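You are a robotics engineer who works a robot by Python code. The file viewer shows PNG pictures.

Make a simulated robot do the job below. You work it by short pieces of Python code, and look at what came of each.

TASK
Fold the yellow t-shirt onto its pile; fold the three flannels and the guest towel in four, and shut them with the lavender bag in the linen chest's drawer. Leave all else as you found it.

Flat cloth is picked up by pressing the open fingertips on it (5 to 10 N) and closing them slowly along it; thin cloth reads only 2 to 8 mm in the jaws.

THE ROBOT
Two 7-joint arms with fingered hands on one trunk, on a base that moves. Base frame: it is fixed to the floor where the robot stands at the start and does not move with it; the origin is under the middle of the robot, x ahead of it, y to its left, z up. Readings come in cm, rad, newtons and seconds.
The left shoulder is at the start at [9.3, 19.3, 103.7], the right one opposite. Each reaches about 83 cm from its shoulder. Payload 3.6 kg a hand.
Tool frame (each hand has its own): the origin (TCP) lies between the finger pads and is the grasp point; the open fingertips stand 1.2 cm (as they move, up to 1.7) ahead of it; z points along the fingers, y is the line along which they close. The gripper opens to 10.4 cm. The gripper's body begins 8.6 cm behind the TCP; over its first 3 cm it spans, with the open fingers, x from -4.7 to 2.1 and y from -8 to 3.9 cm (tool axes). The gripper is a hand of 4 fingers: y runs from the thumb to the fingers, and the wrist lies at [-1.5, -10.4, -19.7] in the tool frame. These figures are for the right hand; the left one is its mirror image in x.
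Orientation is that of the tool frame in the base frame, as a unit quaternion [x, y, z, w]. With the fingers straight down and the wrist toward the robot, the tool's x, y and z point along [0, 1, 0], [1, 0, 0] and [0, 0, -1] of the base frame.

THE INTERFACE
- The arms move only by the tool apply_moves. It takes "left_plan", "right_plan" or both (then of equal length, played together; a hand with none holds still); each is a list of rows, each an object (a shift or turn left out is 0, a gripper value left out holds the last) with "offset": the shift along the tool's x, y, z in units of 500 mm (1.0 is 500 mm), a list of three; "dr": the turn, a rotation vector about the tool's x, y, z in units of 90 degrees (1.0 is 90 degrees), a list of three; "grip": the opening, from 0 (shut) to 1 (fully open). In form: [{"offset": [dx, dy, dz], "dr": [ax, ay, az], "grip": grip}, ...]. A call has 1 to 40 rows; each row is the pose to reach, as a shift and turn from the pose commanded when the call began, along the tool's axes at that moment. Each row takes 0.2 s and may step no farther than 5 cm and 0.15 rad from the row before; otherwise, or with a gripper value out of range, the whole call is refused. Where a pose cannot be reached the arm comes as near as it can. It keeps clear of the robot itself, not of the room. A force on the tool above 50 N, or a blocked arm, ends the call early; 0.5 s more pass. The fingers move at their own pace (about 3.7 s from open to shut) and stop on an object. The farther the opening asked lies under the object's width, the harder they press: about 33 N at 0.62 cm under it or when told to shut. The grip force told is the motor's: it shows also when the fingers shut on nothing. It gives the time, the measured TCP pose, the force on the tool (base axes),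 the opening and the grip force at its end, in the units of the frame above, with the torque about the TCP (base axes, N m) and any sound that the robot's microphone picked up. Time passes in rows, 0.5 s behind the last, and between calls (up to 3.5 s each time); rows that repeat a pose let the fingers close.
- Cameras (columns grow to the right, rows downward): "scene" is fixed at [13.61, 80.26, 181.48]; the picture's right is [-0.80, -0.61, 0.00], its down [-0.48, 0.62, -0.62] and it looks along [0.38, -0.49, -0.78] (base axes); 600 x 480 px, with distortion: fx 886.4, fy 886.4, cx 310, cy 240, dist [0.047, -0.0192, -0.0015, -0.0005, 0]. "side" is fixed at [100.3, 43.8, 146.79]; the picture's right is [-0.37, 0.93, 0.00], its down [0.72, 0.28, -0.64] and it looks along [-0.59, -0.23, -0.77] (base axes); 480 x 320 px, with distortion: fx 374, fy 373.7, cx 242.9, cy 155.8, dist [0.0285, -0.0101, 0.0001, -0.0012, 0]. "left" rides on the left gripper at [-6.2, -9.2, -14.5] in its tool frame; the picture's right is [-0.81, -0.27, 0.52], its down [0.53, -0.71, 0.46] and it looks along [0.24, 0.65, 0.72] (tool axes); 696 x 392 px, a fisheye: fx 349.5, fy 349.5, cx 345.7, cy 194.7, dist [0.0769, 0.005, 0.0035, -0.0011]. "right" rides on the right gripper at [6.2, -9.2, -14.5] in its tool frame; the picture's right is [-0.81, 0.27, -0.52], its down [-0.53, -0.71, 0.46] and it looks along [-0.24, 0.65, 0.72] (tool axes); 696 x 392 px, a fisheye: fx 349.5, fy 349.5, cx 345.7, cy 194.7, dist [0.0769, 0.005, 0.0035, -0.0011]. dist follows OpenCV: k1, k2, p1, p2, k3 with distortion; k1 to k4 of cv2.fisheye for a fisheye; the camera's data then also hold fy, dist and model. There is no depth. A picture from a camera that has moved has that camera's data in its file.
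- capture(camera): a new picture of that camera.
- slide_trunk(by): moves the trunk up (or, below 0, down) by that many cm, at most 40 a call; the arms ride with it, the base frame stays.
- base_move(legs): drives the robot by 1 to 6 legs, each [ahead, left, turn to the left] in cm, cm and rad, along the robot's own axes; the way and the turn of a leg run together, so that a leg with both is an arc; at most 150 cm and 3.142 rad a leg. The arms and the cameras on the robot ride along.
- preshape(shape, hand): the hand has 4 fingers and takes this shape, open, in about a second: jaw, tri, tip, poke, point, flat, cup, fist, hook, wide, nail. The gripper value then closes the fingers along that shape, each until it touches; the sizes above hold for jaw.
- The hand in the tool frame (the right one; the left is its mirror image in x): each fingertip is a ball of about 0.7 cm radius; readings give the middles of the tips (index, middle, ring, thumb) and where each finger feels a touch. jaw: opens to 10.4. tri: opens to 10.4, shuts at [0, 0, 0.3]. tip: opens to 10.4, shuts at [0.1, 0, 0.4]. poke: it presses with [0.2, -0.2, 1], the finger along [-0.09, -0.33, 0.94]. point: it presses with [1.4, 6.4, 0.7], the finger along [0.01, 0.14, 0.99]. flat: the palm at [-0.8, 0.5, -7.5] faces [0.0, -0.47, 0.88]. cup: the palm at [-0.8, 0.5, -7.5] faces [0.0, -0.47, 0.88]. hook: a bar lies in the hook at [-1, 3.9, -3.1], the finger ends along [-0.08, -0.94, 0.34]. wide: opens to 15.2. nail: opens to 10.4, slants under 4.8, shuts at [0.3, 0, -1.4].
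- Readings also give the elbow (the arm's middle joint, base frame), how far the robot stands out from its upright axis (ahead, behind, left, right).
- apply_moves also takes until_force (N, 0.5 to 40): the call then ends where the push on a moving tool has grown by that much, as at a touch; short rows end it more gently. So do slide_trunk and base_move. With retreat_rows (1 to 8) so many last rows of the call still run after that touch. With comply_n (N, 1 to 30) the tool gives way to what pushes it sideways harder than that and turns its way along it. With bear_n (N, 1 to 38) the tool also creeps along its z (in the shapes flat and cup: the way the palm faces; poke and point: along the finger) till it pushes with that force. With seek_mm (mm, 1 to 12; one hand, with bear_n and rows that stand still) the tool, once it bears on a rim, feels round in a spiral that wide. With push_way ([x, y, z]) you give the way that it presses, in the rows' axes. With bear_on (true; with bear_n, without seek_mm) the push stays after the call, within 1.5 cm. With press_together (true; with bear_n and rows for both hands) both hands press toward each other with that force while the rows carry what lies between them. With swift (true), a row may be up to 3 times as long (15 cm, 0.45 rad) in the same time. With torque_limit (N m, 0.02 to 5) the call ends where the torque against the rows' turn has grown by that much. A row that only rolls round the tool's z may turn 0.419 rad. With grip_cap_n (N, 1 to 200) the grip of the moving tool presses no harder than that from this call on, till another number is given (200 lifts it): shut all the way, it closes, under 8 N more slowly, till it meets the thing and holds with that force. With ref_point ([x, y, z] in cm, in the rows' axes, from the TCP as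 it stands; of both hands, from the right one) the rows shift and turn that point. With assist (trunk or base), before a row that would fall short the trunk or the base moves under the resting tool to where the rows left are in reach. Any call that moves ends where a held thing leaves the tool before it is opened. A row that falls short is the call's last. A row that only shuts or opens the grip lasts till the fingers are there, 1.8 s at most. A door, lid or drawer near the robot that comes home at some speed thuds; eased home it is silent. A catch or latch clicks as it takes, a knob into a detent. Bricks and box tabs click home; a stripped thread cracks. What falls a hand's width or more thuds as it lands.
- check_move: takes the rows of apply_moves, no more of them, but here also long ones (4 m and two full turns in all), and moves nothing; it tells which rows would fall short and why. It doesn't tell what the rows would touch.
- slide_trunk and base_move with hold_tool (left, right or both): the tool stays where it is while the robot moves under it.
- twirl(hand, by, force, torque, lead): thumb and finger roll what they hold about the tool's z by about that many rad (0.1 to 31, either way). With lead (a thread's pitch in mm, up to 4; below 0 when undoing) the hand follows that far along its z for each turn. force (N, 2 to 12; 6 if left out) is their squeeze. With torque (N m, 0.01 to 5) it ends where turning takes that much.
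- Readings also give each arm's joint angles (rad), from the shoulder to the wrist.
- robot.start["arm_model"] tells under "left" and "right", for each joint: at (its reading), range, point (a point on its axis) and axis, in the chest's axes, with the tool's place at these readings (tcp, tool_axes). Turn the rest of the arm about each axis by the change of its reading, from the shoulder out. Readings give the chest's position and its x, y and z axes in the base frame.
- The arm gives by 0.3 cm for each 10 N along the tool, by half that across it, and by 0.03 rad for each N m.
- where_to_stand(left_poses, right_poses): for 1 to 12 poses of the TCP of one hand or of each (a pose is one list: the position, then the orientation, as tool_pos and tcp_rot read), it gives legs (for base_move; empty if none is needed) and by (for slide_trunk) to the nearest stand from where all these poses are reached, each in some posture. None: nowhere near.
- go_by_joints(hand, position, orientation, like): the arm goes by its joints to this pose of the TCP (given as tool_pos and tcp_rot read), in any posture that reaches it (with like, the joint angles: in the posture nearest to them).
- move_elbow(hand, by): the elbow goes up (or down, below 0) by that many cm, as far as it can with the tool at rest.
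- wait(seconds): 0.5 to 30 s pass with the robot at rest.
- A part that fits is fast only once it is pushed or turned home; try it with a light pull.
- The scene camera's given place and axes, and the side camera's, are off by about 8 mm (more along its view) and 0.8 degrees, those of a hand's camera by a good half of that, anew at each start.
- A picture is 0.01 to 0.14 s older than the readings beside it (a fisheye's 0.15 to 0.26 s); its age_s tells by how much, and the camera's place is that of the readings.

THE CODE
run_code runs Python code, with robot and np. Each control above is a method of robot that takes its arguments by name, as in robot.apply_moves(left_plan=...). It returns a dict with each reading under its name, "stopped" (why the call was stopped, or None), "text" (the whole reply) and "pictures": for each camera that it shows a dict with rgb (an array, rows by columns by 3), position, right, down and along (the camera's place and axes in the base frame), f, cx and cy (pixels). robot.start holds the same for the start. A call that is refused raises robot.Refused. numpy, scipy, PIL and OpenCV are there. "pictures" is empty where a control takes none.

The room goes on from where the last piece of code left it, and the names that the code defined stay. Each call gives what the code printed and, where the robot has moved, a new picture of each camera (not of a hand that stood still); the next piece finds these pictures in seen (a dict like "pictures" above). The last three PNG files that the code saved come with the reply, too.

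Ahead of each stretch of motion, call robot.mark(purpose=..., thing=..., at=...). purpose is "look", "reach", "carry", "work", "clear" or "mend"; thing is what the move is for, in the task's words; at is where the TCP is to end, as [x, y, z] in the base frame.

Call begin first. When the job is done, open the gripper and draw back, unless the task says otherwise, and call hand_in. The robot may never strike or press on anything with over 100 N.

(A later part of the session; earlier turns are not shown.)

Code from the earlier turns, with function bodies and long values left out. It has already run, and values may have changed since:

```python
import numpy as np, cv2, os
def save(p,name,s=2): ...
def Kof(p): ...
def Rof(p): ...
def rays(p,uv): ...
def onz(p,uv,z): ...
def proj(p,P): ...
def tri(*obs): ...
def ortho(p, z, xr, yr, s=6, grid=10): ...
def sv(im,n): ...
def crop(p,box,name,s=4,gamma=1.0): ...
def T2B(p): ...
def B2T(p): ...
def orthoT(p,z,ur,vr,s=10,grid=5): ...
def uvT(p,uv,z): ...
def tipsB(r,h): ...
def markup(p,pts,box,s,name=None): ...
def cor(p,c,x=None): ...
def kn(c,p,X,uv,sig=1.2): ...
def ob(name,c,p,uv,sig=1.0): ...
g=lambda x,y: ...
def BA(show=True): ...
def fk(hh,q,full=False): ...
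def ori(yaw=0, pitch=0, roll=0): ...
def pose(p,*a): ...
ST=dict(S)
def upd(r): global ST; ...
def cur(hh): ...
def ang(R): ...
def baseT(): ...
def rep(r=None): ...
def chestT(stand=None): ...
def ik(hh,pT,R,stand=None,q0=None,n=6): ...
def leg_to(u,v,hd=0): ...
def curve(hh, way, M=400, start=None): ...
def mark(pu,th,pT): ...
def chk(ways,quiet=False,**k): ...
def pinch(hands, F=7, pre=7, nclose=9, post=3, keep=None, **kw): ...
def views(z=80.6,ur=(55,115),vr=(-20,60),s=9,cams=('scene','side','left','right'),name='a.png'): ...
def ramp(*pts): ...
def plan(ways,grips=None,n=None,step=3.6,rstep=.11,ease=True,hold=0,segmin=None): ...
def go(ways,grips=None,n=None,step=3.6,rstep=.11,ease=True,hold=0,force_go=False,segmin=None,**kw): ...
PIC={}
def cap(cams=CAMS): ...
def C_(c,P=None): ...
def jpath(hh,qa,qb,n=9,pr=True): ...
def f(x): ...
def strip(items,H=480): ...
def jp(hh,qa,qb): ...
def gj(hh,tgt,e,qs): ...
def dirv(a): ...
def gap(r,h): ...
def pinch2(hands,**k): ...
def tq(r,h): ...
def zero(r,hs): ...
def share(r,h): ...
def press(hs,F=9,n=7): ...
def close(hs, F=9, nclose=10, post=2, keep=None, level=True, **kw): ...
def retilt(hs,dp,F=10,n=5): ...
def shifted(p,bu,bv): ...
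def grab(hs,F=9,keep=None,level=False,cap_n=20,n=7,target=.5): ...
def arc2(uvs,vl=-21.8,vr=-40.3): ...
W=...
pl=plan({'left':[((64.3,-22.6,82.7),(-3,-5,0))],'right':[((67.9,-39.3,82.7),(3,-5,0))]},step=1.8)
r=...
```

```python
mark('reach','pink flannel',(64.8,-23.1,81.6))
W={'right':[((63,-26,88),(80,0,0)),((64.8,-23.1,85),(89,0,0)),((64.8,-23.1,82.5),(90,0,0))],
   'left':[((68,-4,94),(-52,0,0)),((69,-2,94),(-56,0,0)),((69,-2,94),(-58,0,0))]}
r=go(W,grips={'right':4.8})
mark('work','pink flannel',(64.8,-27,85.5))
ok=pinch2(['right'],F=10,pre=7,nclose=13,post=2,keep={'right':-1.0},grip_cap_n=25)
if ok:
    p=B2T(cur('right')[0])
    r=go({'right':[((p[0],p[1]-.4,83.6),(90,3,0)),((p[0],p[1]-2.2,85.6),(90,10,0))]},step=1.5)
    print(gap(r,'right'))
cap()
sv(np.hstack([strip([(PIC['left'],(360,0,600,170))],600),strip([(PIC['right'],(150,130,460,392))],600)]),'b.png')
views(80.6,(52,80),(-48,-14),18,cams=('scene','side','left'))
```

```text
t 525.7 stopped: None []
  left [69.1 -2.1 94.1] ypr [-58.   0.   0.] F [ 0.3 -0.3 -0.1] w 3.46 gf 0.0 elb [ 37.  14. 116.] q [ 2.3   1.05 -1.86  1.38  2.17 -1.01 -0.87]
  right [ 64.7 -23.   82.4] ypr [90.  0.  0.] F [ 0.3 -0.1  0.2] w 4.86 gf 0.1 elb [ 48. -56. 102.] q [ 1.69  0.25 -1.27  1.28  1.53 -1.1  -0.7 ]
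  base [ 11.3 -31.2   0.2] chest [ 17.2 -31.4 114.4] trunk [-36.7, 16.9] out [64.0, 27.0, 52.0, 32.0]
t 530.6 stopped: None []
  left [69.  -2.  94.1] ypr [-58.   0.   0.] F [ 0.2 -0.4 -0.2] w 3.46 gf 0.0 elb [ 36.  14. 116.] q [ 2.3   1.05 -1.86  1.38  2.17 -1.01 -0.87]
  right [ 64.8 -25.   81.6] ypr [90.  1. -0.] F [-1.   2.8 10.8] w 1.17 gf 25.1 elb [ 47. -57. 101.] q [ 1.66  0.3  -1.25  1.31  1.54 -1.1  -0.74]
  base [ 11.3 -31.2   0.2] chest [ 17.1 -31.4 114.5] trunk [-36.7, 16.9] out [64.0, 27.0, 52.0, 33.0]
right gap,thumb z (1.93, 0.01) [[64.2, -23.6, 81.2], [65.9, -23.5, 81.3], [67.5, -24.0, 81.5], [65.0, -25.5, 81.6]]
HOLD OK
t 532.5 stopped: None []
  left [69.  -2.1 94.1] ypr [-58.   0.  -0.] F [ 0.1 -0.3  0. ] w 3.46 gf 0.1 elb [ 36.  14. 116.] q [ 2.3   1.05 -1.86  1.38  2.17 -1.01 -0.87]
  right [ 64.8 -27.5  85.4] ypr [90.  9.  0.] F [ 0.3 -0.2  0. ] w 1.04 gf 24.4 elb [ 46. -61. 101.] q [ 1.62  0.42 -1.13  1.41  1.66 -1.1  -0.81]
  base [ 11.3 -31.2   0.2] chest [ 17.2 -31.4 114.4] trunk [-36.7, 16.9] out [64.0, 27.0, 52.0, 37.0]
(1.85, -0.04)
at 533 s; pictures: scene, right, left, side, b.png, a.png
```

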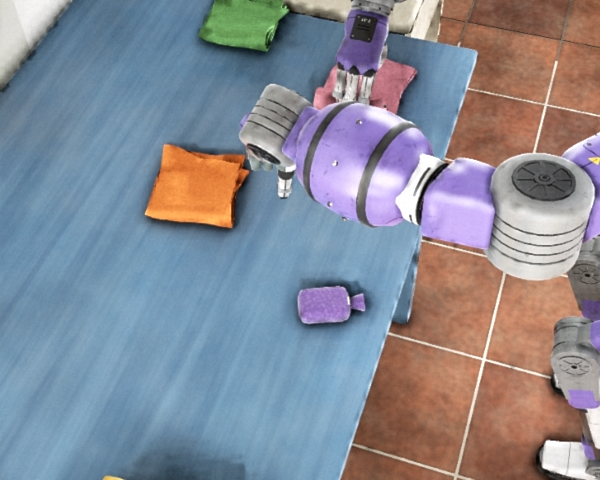

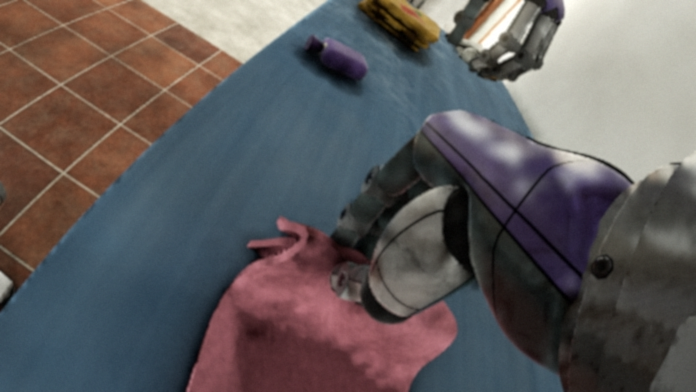

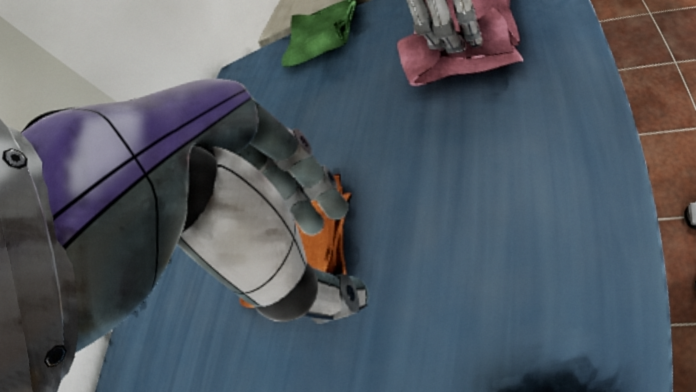

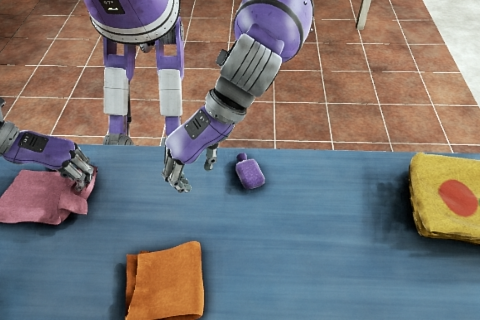

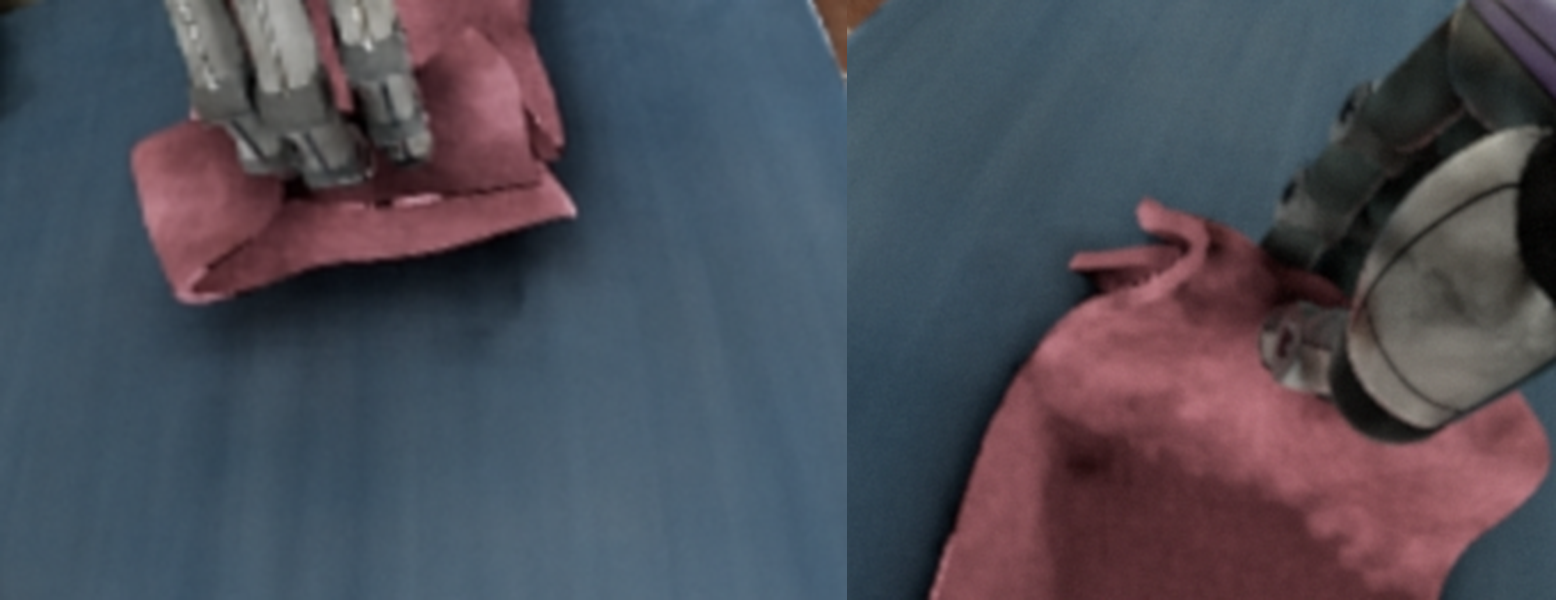

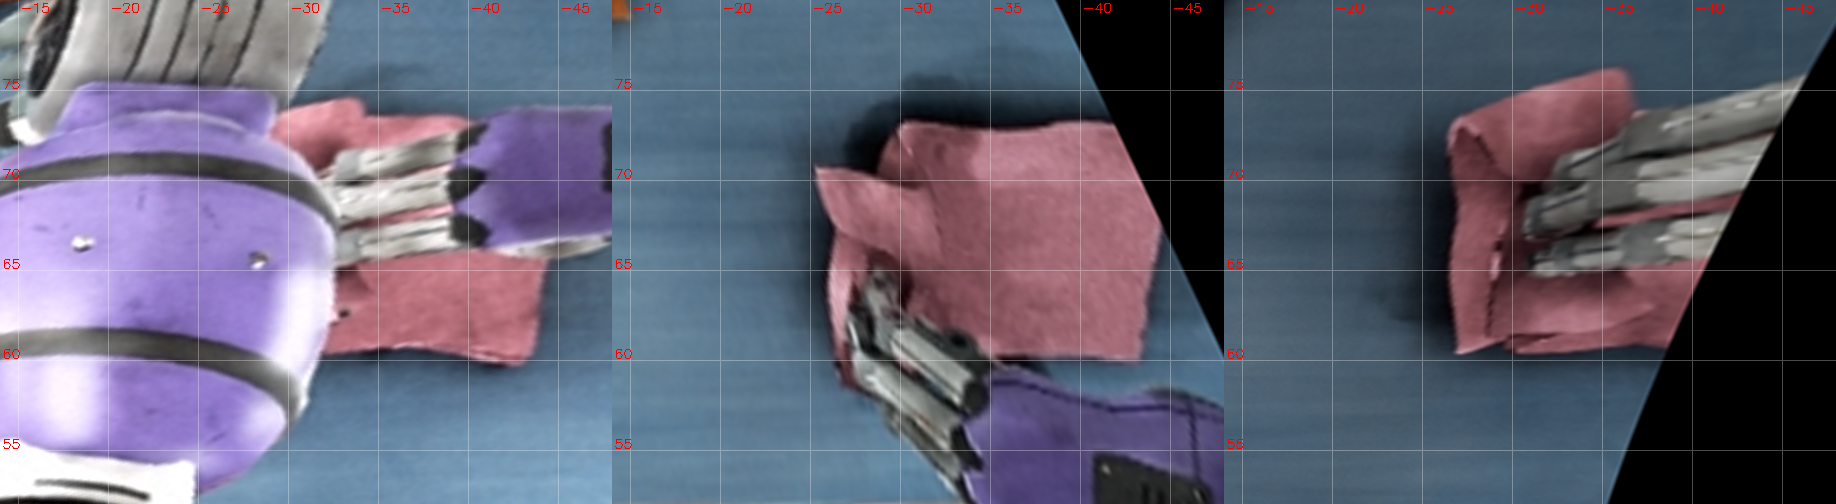

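```python
mark('work','pink flannel',(64.5,-37.2,83.5))
W={'right':[((64.7,-31.5,86.3),(90,18,0)),((64.6,-35.2,85.2),(90,26,0)),((64.5,-37.2,83.5),(90,29,0))],
   'left':[((69,-7,94),(-58,0,0)),((69,-11,94),(-58,0,0)),((69,-13,94),(-58,0,0))]}
r=go(W,step=1.5);print(gap(r,'right'))
cap(); PA=dict(PIC)
if r['stopped'] is None:
    mark('clear','pink flannel',(64,-48,90))
    W={'right':[((64.6,-37.8,84.4),(90,28,0)),((65,-40.5,84.0),(90,12,0)),((65.3,-46,83.7),(90,6,0)),((64,-49,90),(80,3,0))]}
    r=go(W,step=1.7,grips={'right':2.8},segmin=[7,2,2,2])
cap()
sv(np.hstack([strip([(PA['left'],(360,0,600,170))],600),strip([(PIC['left'],(360,0,600,170))],600)]),'b.png')
views(81,(52,80),(-54,-24),18,cams=('side','left','right'))
```

```text
t 535.1 stopped: None []
  left [ 68.9 -13.   94. ] ypr [-58.  -0.   0.] F [ 0.2 -0.3  0.1] w 3.46 gf 0.0 elb [ 40.  11. 118.] q [ 2.34  0.91 -1.9   1.56  2.03 -0.85 -0.53]
  right [ 64.5 -37.2  83.6] ypr [90. 29.  0.] F [0.  0.1 0.6] w 1.01 gf 25.2 elb [ 39. -67.  96.] q [ 1.34  0.63 -0.86  1.35  2.04 -1.14 -1.32]
  base [ 11.3 -31.2   0.2] chest [ 17.2 -31.4 114.4] trunk [-36.7, 16.9] out [64.0, 27.0, 49.0, 44.0]
(1.65, -0.07)
t 539.3 stopped: None []
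  left [ 68.9 -13.   94. ] ypr [-58.  -0.  -0.] F [ 0.2  0.  -0.1] w 3.46 gf 0.0 elb [ 40.  11. 118.] q [ 2.34  0.91 -1.9   1.56  2.03 -0.84 -0.54]
  right [ 63.9 -49.   90. ] ypr [80.  3. -0.] F [ 0.2 -0.4 -0.1] w 2.78 gf 0.0 elb [ 38. -74. 105.] q [ 1.6   0.92 -0.98  1.62  1.78 -1.26 -0.84]
  base [ 11.3 -31.2   0.2] chest [ 17.2 -31.4 114.5] trunk [-36.7, 16.9] out [64.0, 27.0, 49.0, 50.0]
at 539 s; pictures: scene, right, left, side, b.png, a.png
```

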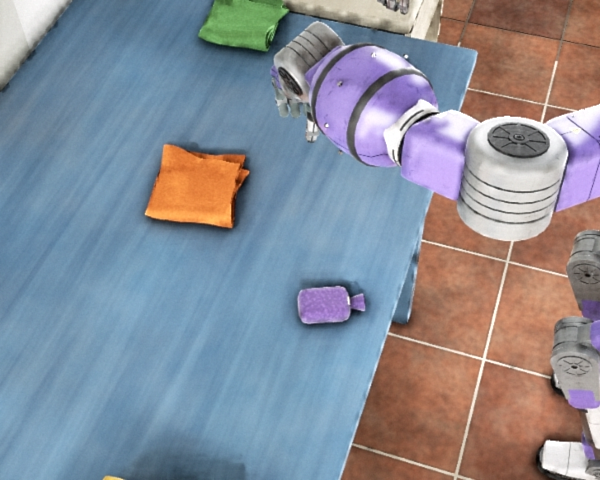

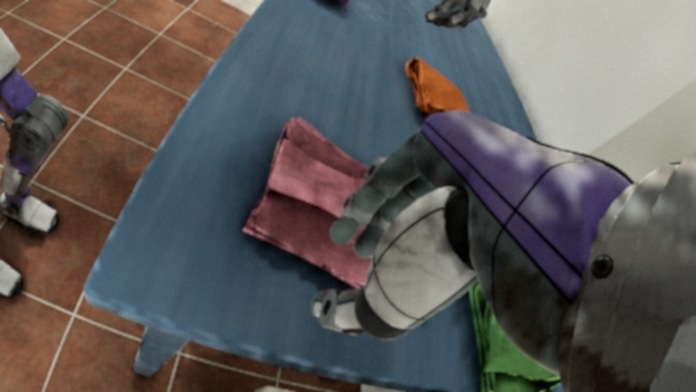

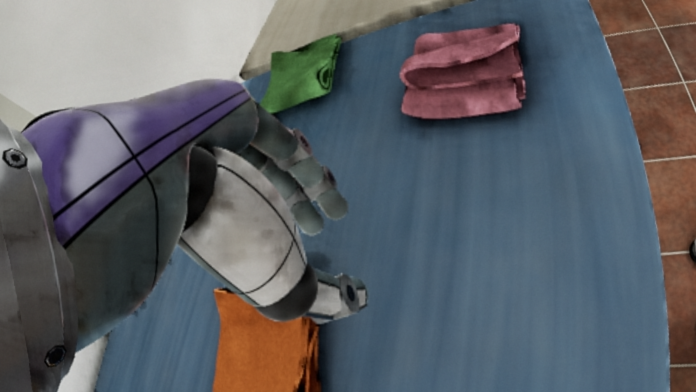

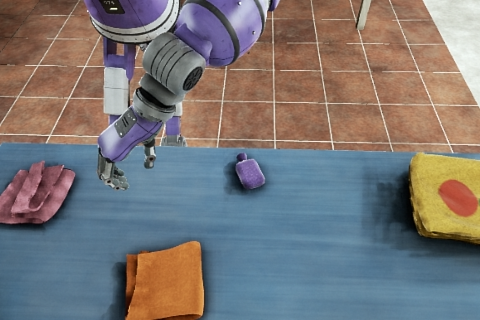

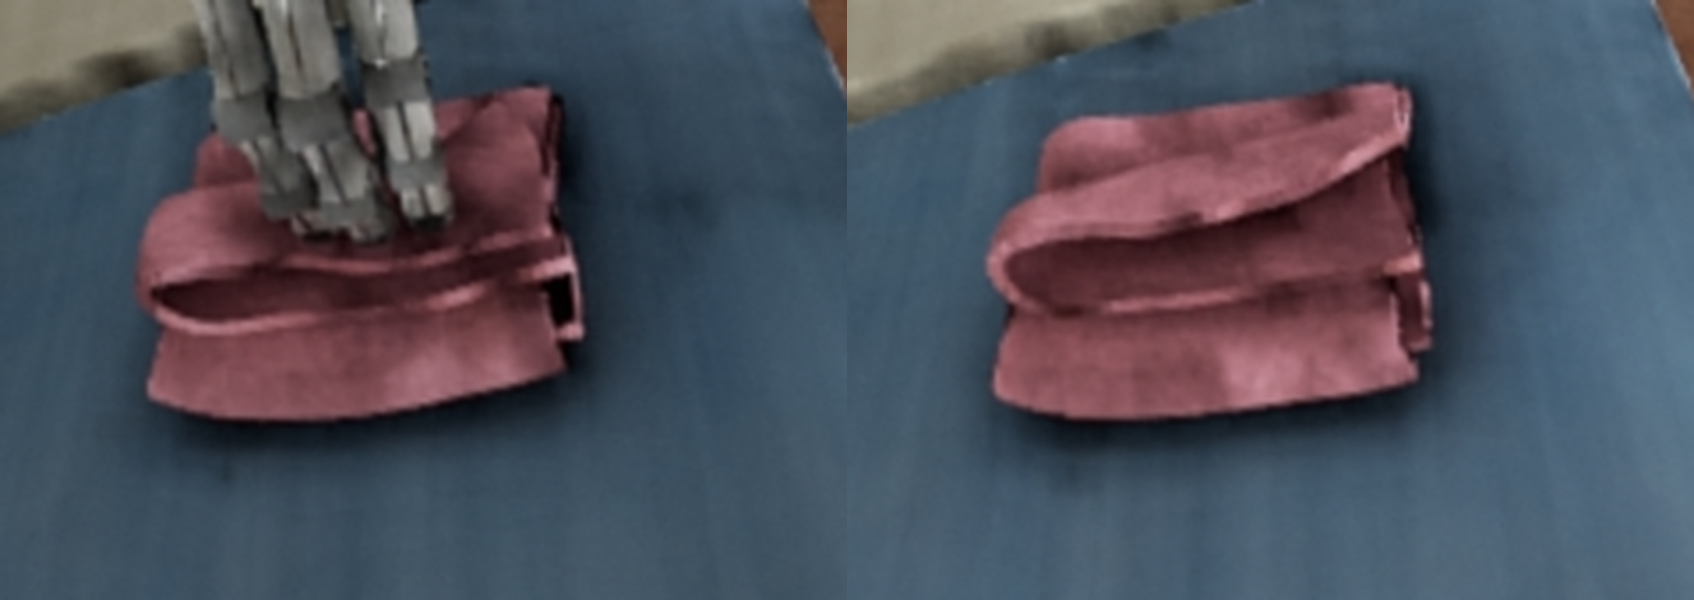

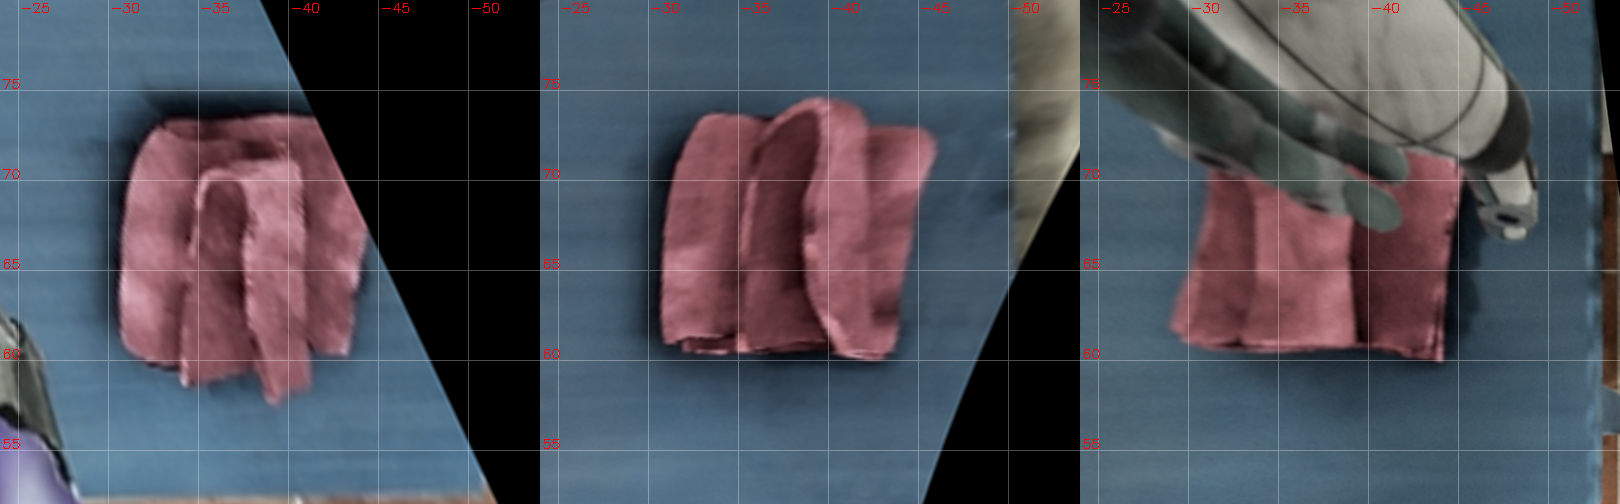

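```python
def spread(h,w1=10.4,F=4,sign=1,pre=6):
    # open while pressing; sign +1: fingers stay, -1: thumb stays
    w=ST[h+'_width'];n=int(np.ceil((w1-w)/.53))
    rows=[{'offset':[0,0,0]} for _ in range(pre)]
    rows+=[{'offset':[0,-sign*(w1-w)/2*i/n/50,0],'grip':float(min(1,(w+(w1-w)*i/n)/10.4))} for i in range(1,n+1)]
    r=robot.apply_moves(**{h+'_plan':rows+[dict(rows[-1])]},bear_n=F);rep(r);return r
mark('mend','pink flannel',(66.5,-37,82.6))
r=go({'right':[((66,-37,90),(88,-3,0)),((66.5,-32.4,86.5),(90,-8,0)),((66.5,-32.4,83.0),(90,-8,0))],
      'left':[((69,-10,94),(-58,0,0)),((69,-9,94),(-58,0,0)),((69,-9,94),(-58,0,0))]},grips={'right':0.5})
r=spread('right')
print(B2T(tipsB(r,'right')).round(1))
cap()
sv(np.hstack([strip([(PIC['left'],(360,0,600,170))],600),strip([(PIC['right'],(150,130,460,392))],600)]),'b.png')
```

```text
t 541.4 stopped: None []
  left [69. -9. 94.] ypr [-58.  -0.  -0.] F [ 0.3 -0.2 -0.2] w 3.46 gf 0.0 elb [ 38.  12. 117.] q [ 2.31  0.97 -1.86  1.51  2.07 -0.91 -0.65]
  right [ 66.5 -32.5  83. ] ypr [90. -8.  0.] F [ 0.6 -0.   0.2] w 0.55 gf 0.0 elb [ 47. -60. 103.] q [ 1.7   0.38 -1.21  1.31  1.5  -1.29 -0.77]
  base [ 11.3 -31.2   0.2] chest [ 17.1 -31.4 114.5] trunk [-36.7, 16.9] out [64.0, 27.0, 50.0, 36.0]
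t 547.2 stopped: None [('right_touch', [None, [-0.93, 6.81, 1.05], None, None])]
  left [69. -9. 94.] ypr [-58.  -0.   0.] F [ 0.3 -0.2 -0.2] w 3.46 gf 0.0 elb [ 38.  12. 117.] q [ 2.31  0.97 -1.86  1.51  2.07 -0.91 -0.65]
  right [ 66.5 -37.5  82. ] ypr [90. -8.  0.] F [0.  0.1 2.2] w 10.4 gf 0.1 elb [ 45. -63. 102.] q [ 1.65  0.5  -1.17  1.35  1.53 -1.3  -0.86]
  base [ 11.3 -31.2   0.2] chest [ 17.1 -31.4 114.5] trunk [-36.7, 16.9] out [64.0, 27.0, 50.0, 39.0]
[[ 65.8 -31.9  81. ]
 [ 67.6 -31.1  80.8]
 [ 69.3 -31.5  81.3]
 [ 66.5 -43.4  82.6]]
at 547 s; pictures: scene, right, left, side, b.png
```

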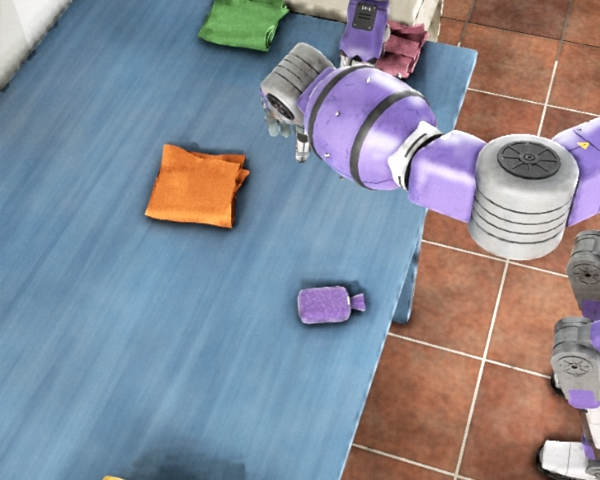

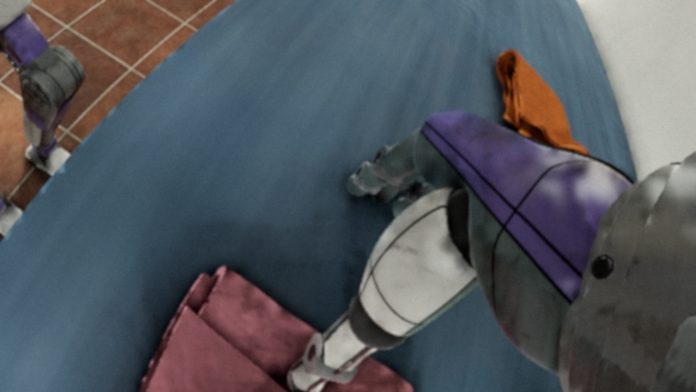

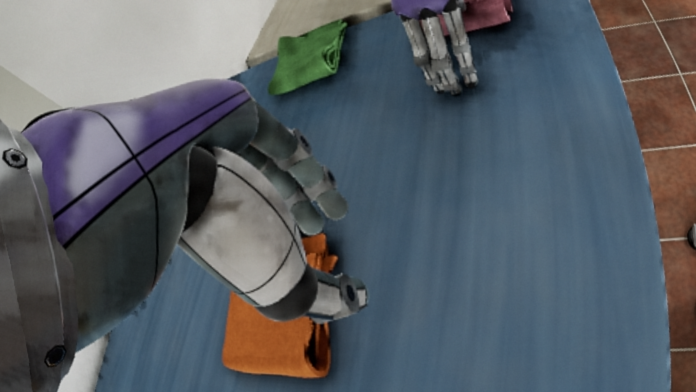

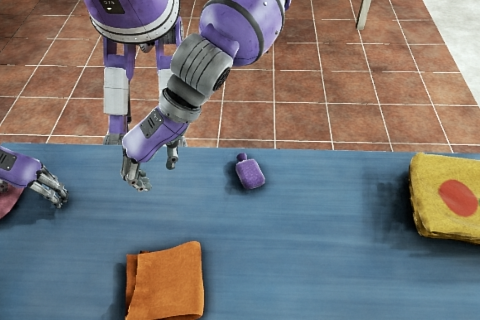

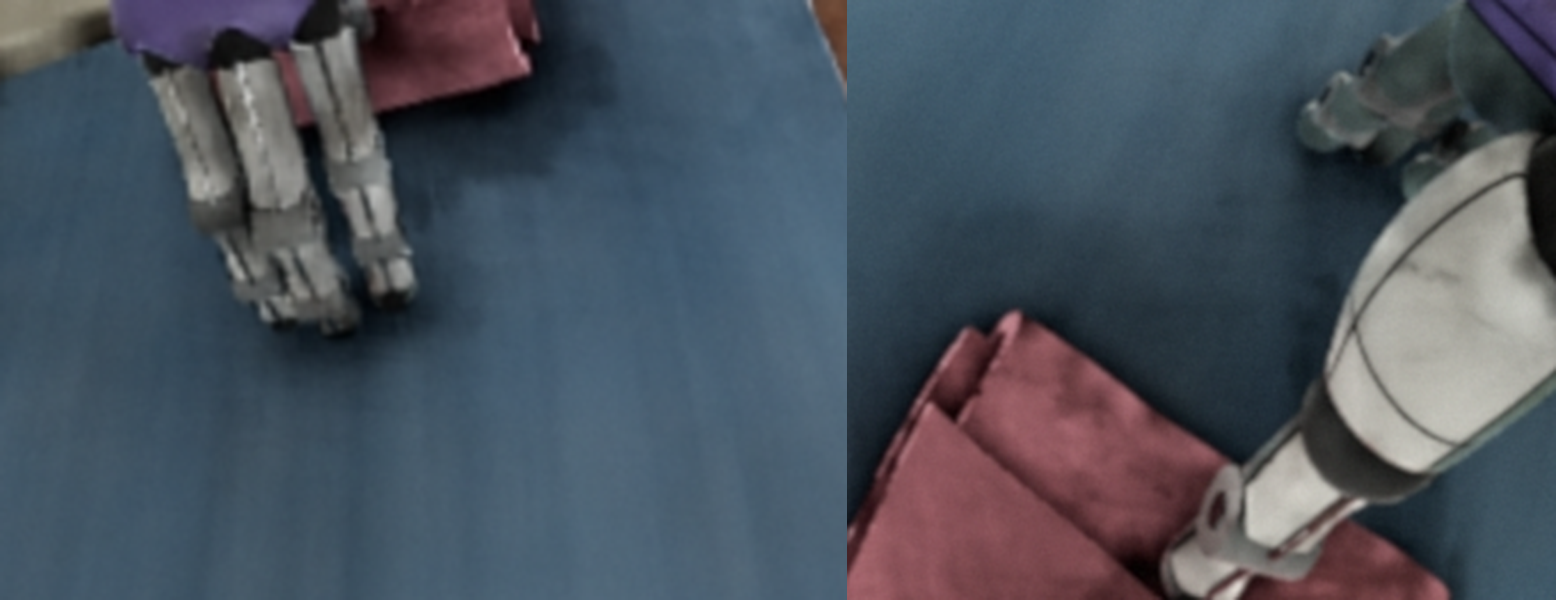

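```python
R=C_('right')
print([uvT(R,p,82) for p in [(223,266),(330,336),(412,386),(187,306),(286,388)]])
mark('mend','pink flannel',(66.5,-42,82))
r=go({'right':[((66.5,-39,82.5),(90,-8,0)),((66.5,-40.7,82.8),(90,-9,0))]},grips={'right':ramp((0,10.4),(1,7),(2,3.6))},segmin=[6,6],ease=False,hold=1)
cap(['right']);crop(PIC['right'],(120,130,480,392),'r.png',3,0.8)
print(B2T(tipsB(r,'right')).round(1))
views(82,(52,80),(-54,-28),18,cams=('right',))
```

```text
[array([[ 61.3, -40.7,  82. ]]), array([[ 67.3, -41.2,  82. ]]), array([[ 72.8, -41.9,  82. ]]), array([[ 60.8, -43. ,  82. ]]), array([[ 66.2, -44.3,  82. ]])]
t 550.4 stopped: None []
  left [69. -9. 94.] ypr [-58.  -0.   0.] F [ 0.3 -0.3 -0.2] w 3.46 gf 0.1 elb [ 38.  12. 117.] q [ 2.31  0.97 -1.86  1.51  2.07 -0.91 -0.65]
  right [ 66.5 -40.8  82.7] ypr [90. -9.  0.] F [ 0.3 -0.2  0.2] w 3.41 gf 0.1 elb [ 45. -65. 103.] q [ 1.66  0.56 -1.15  1.37  1.54 -1.34 -0.88]
  base [ 11.3 -31.2   0.2] chest [ 17.1 -31.4 114.5] trunk [-36.7, 16.9] out [64.0, 27.0, 50.0, 41.0]
[[ 65.9 -39.   82.1]
 [ 67.6 -38.6  82. ]
 [ 69.2 -38.7  82.4]
 [ 66.6 -42.8  82.7]]
at 551 s; pictures: scene, right, side, r.png, a.png
```

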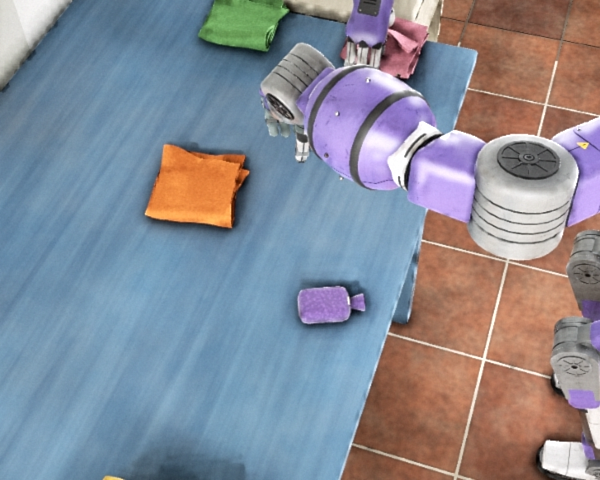

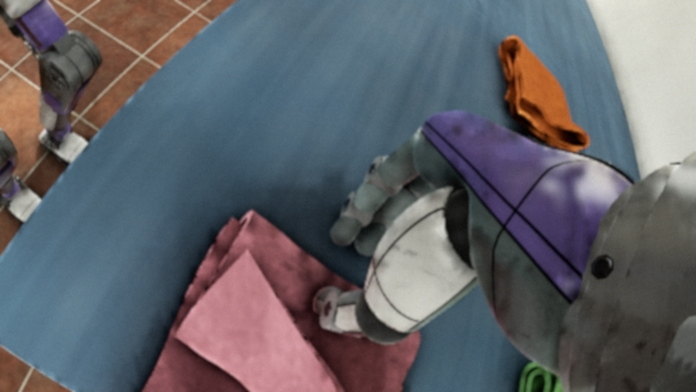

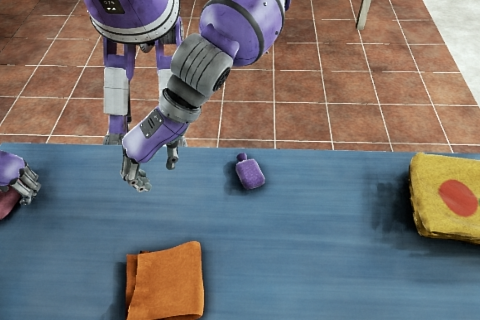

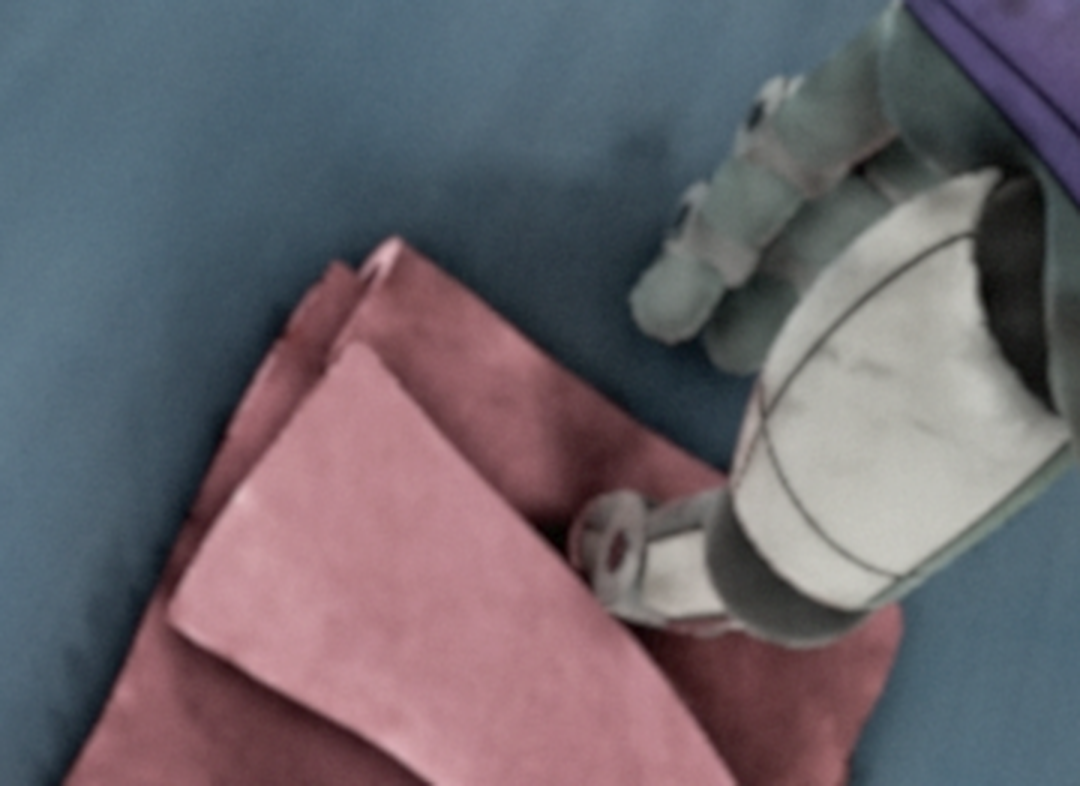

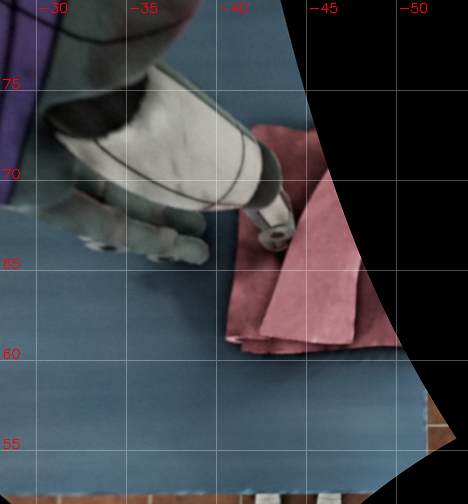

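```python
r=go({'right':[((66.5,-41.5,82.4),(90,-10,0))]},n=2,ease=False)
ok=pinch2(['right'],F=8,pre=5,nclose=10,post=2,keep={'right':-1.2},grip_cap_n=22)
if ok:
    p=B2T(cur('right')[0])
    r=go({'right':[((p[0],p[1]+3,85),(90,-5,0)),((p[0],p[1]+8,89),(90,0,0))]},step=2)
    print(gap(r,'right'))
cap()
sv(np.hstack([strip([(PIC['left'],(360,0,600,170))],600),strip([(PIC['right'],(150,130,460,392))],600)]),'b.png')
```

```text
t 552.0 stopped: None []
  left [69. -9. 94.] ypr [-58.  -0.   0.] F [ 0.3 -0.2 -0.2] w 3.46 gf 0.1 elb [ 38.  12. 117.] q [ 2.31  0.97 -1.86  1.51  2.07 -0.91 -0.65]
  right [ 66.5 -41.4  82.4] ypr [ 90. -10.  -0.] F [0.3 0.3 0.3] w 3.67 gf 0.1 elb [ 44. -65. 103.] q [ 1.66  0.57 -1.15  1.38  1.53 -1.34 -0.89]
  base [ 11.3 -31.2   0.2] chest [ 17.2 -31.4 114.5] trunk [-36.7, 16.9] out [64.0, 27.0, 50.0, 42.0]
t 555.9 stopped: None []
  left [69. -9. 94.] ypr [-58.  -0.   0.] F [ 0.3 -0.3 -0.3] w 3.46 gf 0.0 elb [ 38.  12. 117.] q [ 2.31  0.97 -1.86  1.51  2.07 -0.91 -0.65]
  right [ 66.6 -43.4  81.9] ypr [ 90. -10.   0.] F [1.2 1.9 6.9] w 0.91 gf 22.4 elb [ 44. -66. 102.] q [ 1.64  0.6  -1.14  1.36  1.54 -1.34 -0.94]
  base [ 11.3 -31.2   0.2] chest [ 17.1 -31.4 114.5] trunk [-36.7, 16.9] out [64.0, 27.0, 50.0, 42.0]
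right gap,thumb z (1.59, -0.03) [[65.9, -42.5, 81.4], [67.7, -42.2, 81.3], [69.3, -42.7, 81.7], [66.3, -44.0, 82.0]]
HOLD OK
t 558.3 stopped: None []
  left [69. -9. 94.] ypr [-58.  -0.   0.] F [ 0.3 -0.2 -0.3] w 3.46 gf 0.0 elb [ 38.  12. 117.] q [ 2.31  0.97 -1.86  1.51  2.07 -0.91 -0.65]
  right [ 66.5 -35.6  88.9] ypr [90. -0.  0.] F [ 0.4 -0.3 -0.2] w 0.16 gf 21.9 elb [ 46. -63. 103.] q [ 1.69  0.5  -1.05  1.4   1.62 -1.35 -0.81]
  base [ 11.3 -31.2   0.2] chest [ 17.2 -31.4 114.5] trunk [-36.7, 16.9] out [64.0, 27.0, 50.0, 40.0]
(1.15, 0.07)
at 559 s; pictures: scene, right, side, b.png
```

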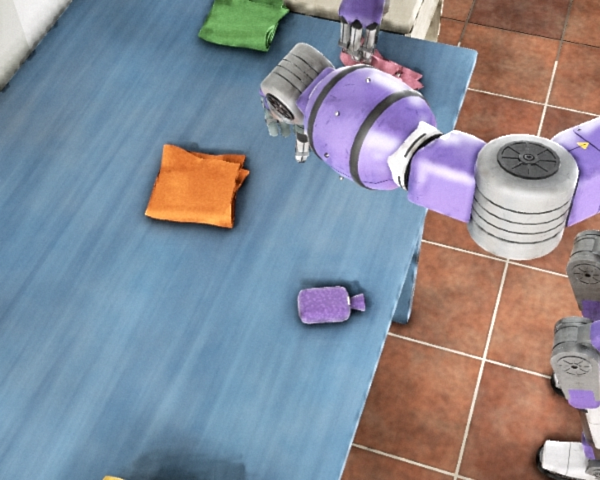

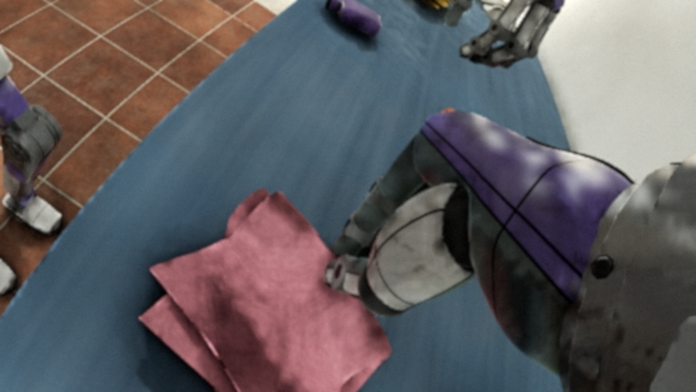

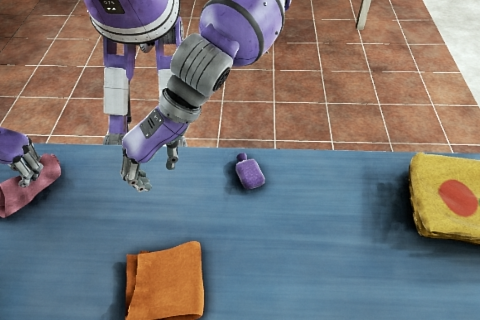

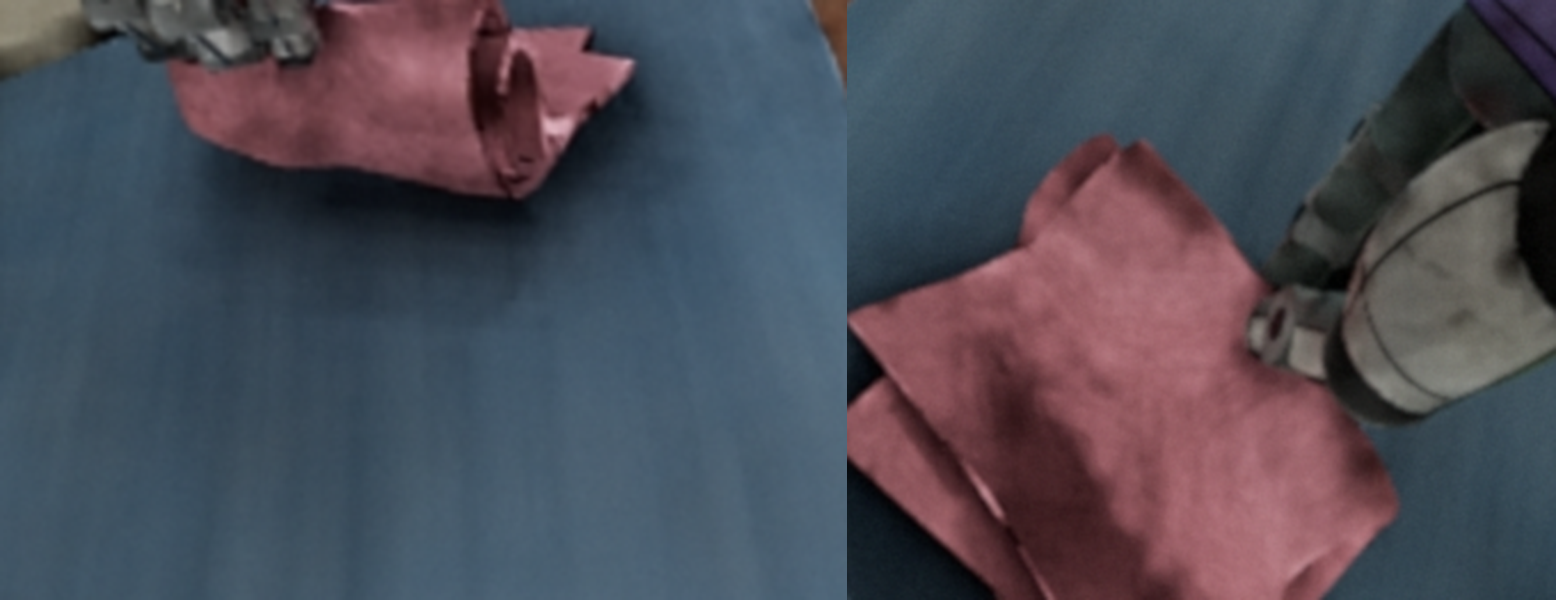

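```python
mark('mend','pink flannel',(66.5,-29,83))
r=go({'right':[((66.5,-31,86),(90,0,0)),((66.5,-28.3,84),(90,0,0)),((66.5,-28.8,82.9),(90,0,0))],'left':[((69,-6,94),(-58,0,0)),((69,-4,94),(-58,0,0)),((69,-3,94),(-58,0,0))]},step=1.6)
cap(); PA=dict(PIC)
sv(np.hstack([strip([(PIC['left'],(360,0,600,170))],600),strip([(PIC['right'],(150,130,460,392))],600)]),'b.png')
views(81,(52,80),(-48,-20),18,cams=('side','left','right'))
```

```text
t 561.1 stopped: None []
  left [69. -3. 94.] ypr [-58.   0.   0.] F [ 0.3 -0.2 -0.2] w 3.46 gf 0.1 elb [ 37.  13. 116.] q [ 2.3   1.04 -1.86  1.4   2.16 -0.99 -0.84]
  right [ 66.6 -28.7  83. ] ypr [90.  0. -0.] F [0.7 0.6 3.5] w 0.13 gf 21.9 elb [ 47. -59. 101.] q [ 1.64  0.34 -1.14  1.29  1.53 -1.21 -0.81]
  base [ 11.3 -31.2   0.2] chest [ 17.2 -31.4 114.4] trunk [-36.7, 16.9] out [64.0, 27.0, 52.0, 35.0]
at 561 s; pictures: scene, right, left, side, b.png, a.png
```

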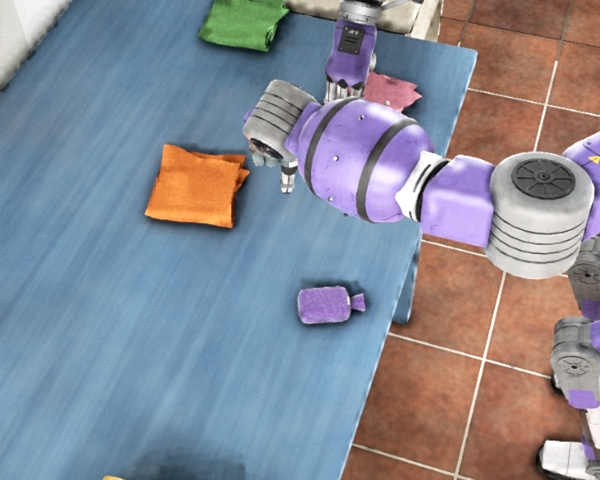

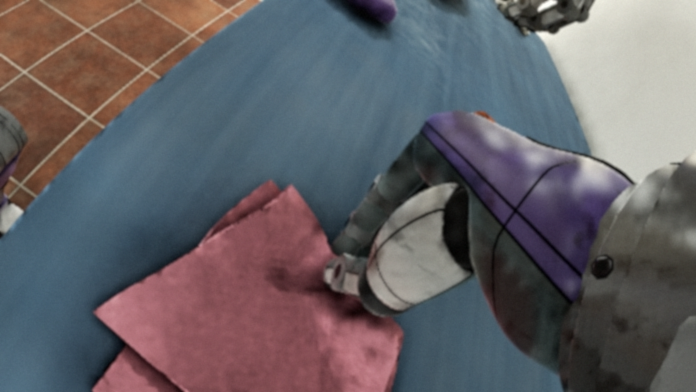

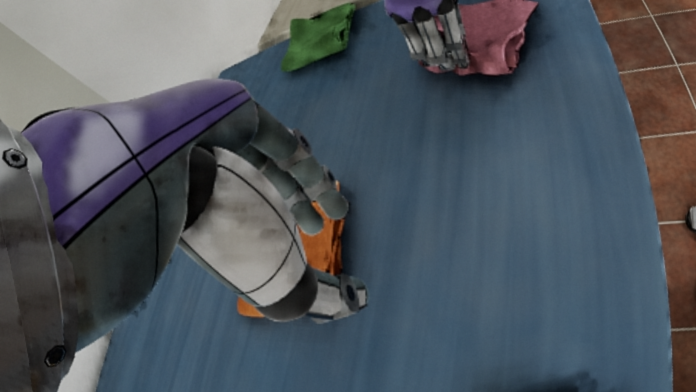

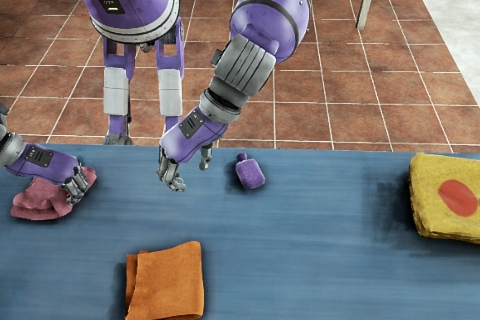

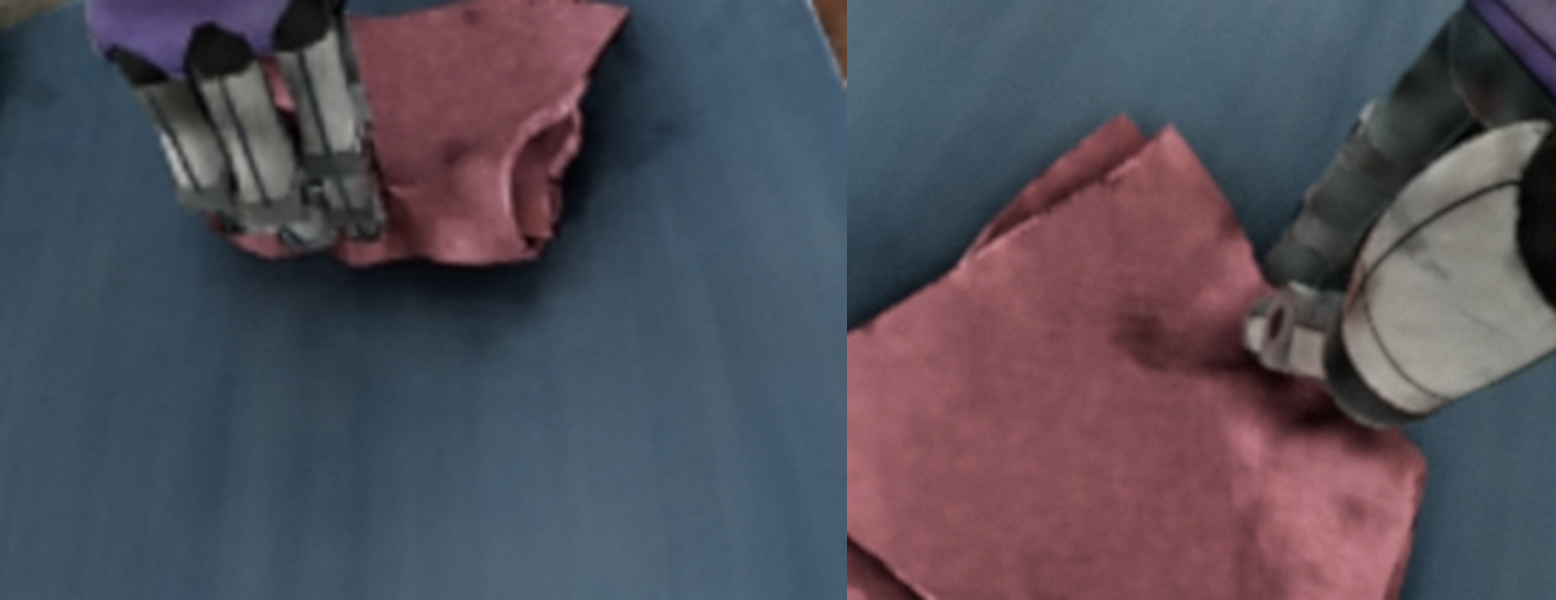

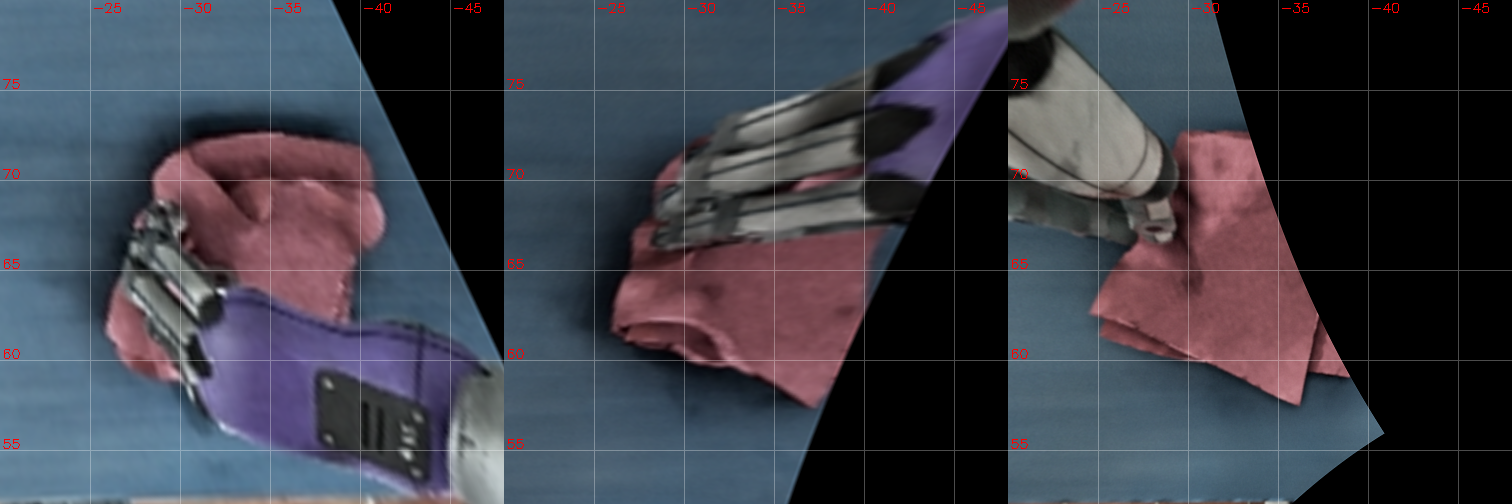

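```python
mark('clear','pink flannel',(63,-40,93))
r=go({'right':[((66.6,-28.4,83.6),(90,0,0)),((66,-30,88),(86,0,0)),((62,-40,93),(65,0,0))]},grips={'right':3.2},segmin=[7,2,2])
cap()
sv(np.hstack([strip([(PIC['left'],(360,0,600,170))],600),strip([(PIC['right'],(150,100,460,392))],600)]),'b.png')
views(81.3,(52,80),(-48,-20),18,cams=('side','left','right'))
```

```text
t 564.5 stopped: None []
  left [69. -3. 94.] ypr [-58.   0.   0.] F [ 0.3 -0.3  0.1] w 3.46 gf 0.0 elb [ 37.  14. 116.] q [ 2.3   1.05 -1.86  1.4   2.16 -0.99 -0.84]
  right [ 61.9 -40.1  93. ] ypr [65. -0. -0.] F [ 0.5 -0.2  0. ] w 3.25 gf 0.1 elb [ 41. -71. 105.] q [ 1.66  0.8  -1.02  1.89  1.45 -1.23 -0.16]
  base [ 11.3 -31.2   0.2] chest [ 17.1 -31.4 114.4] trunk [-36.7, 16.9] out [64.0, 27.0, 52.0, 48.0]
at 565 s; pictures: scene, right, side, b.png, a.png
```

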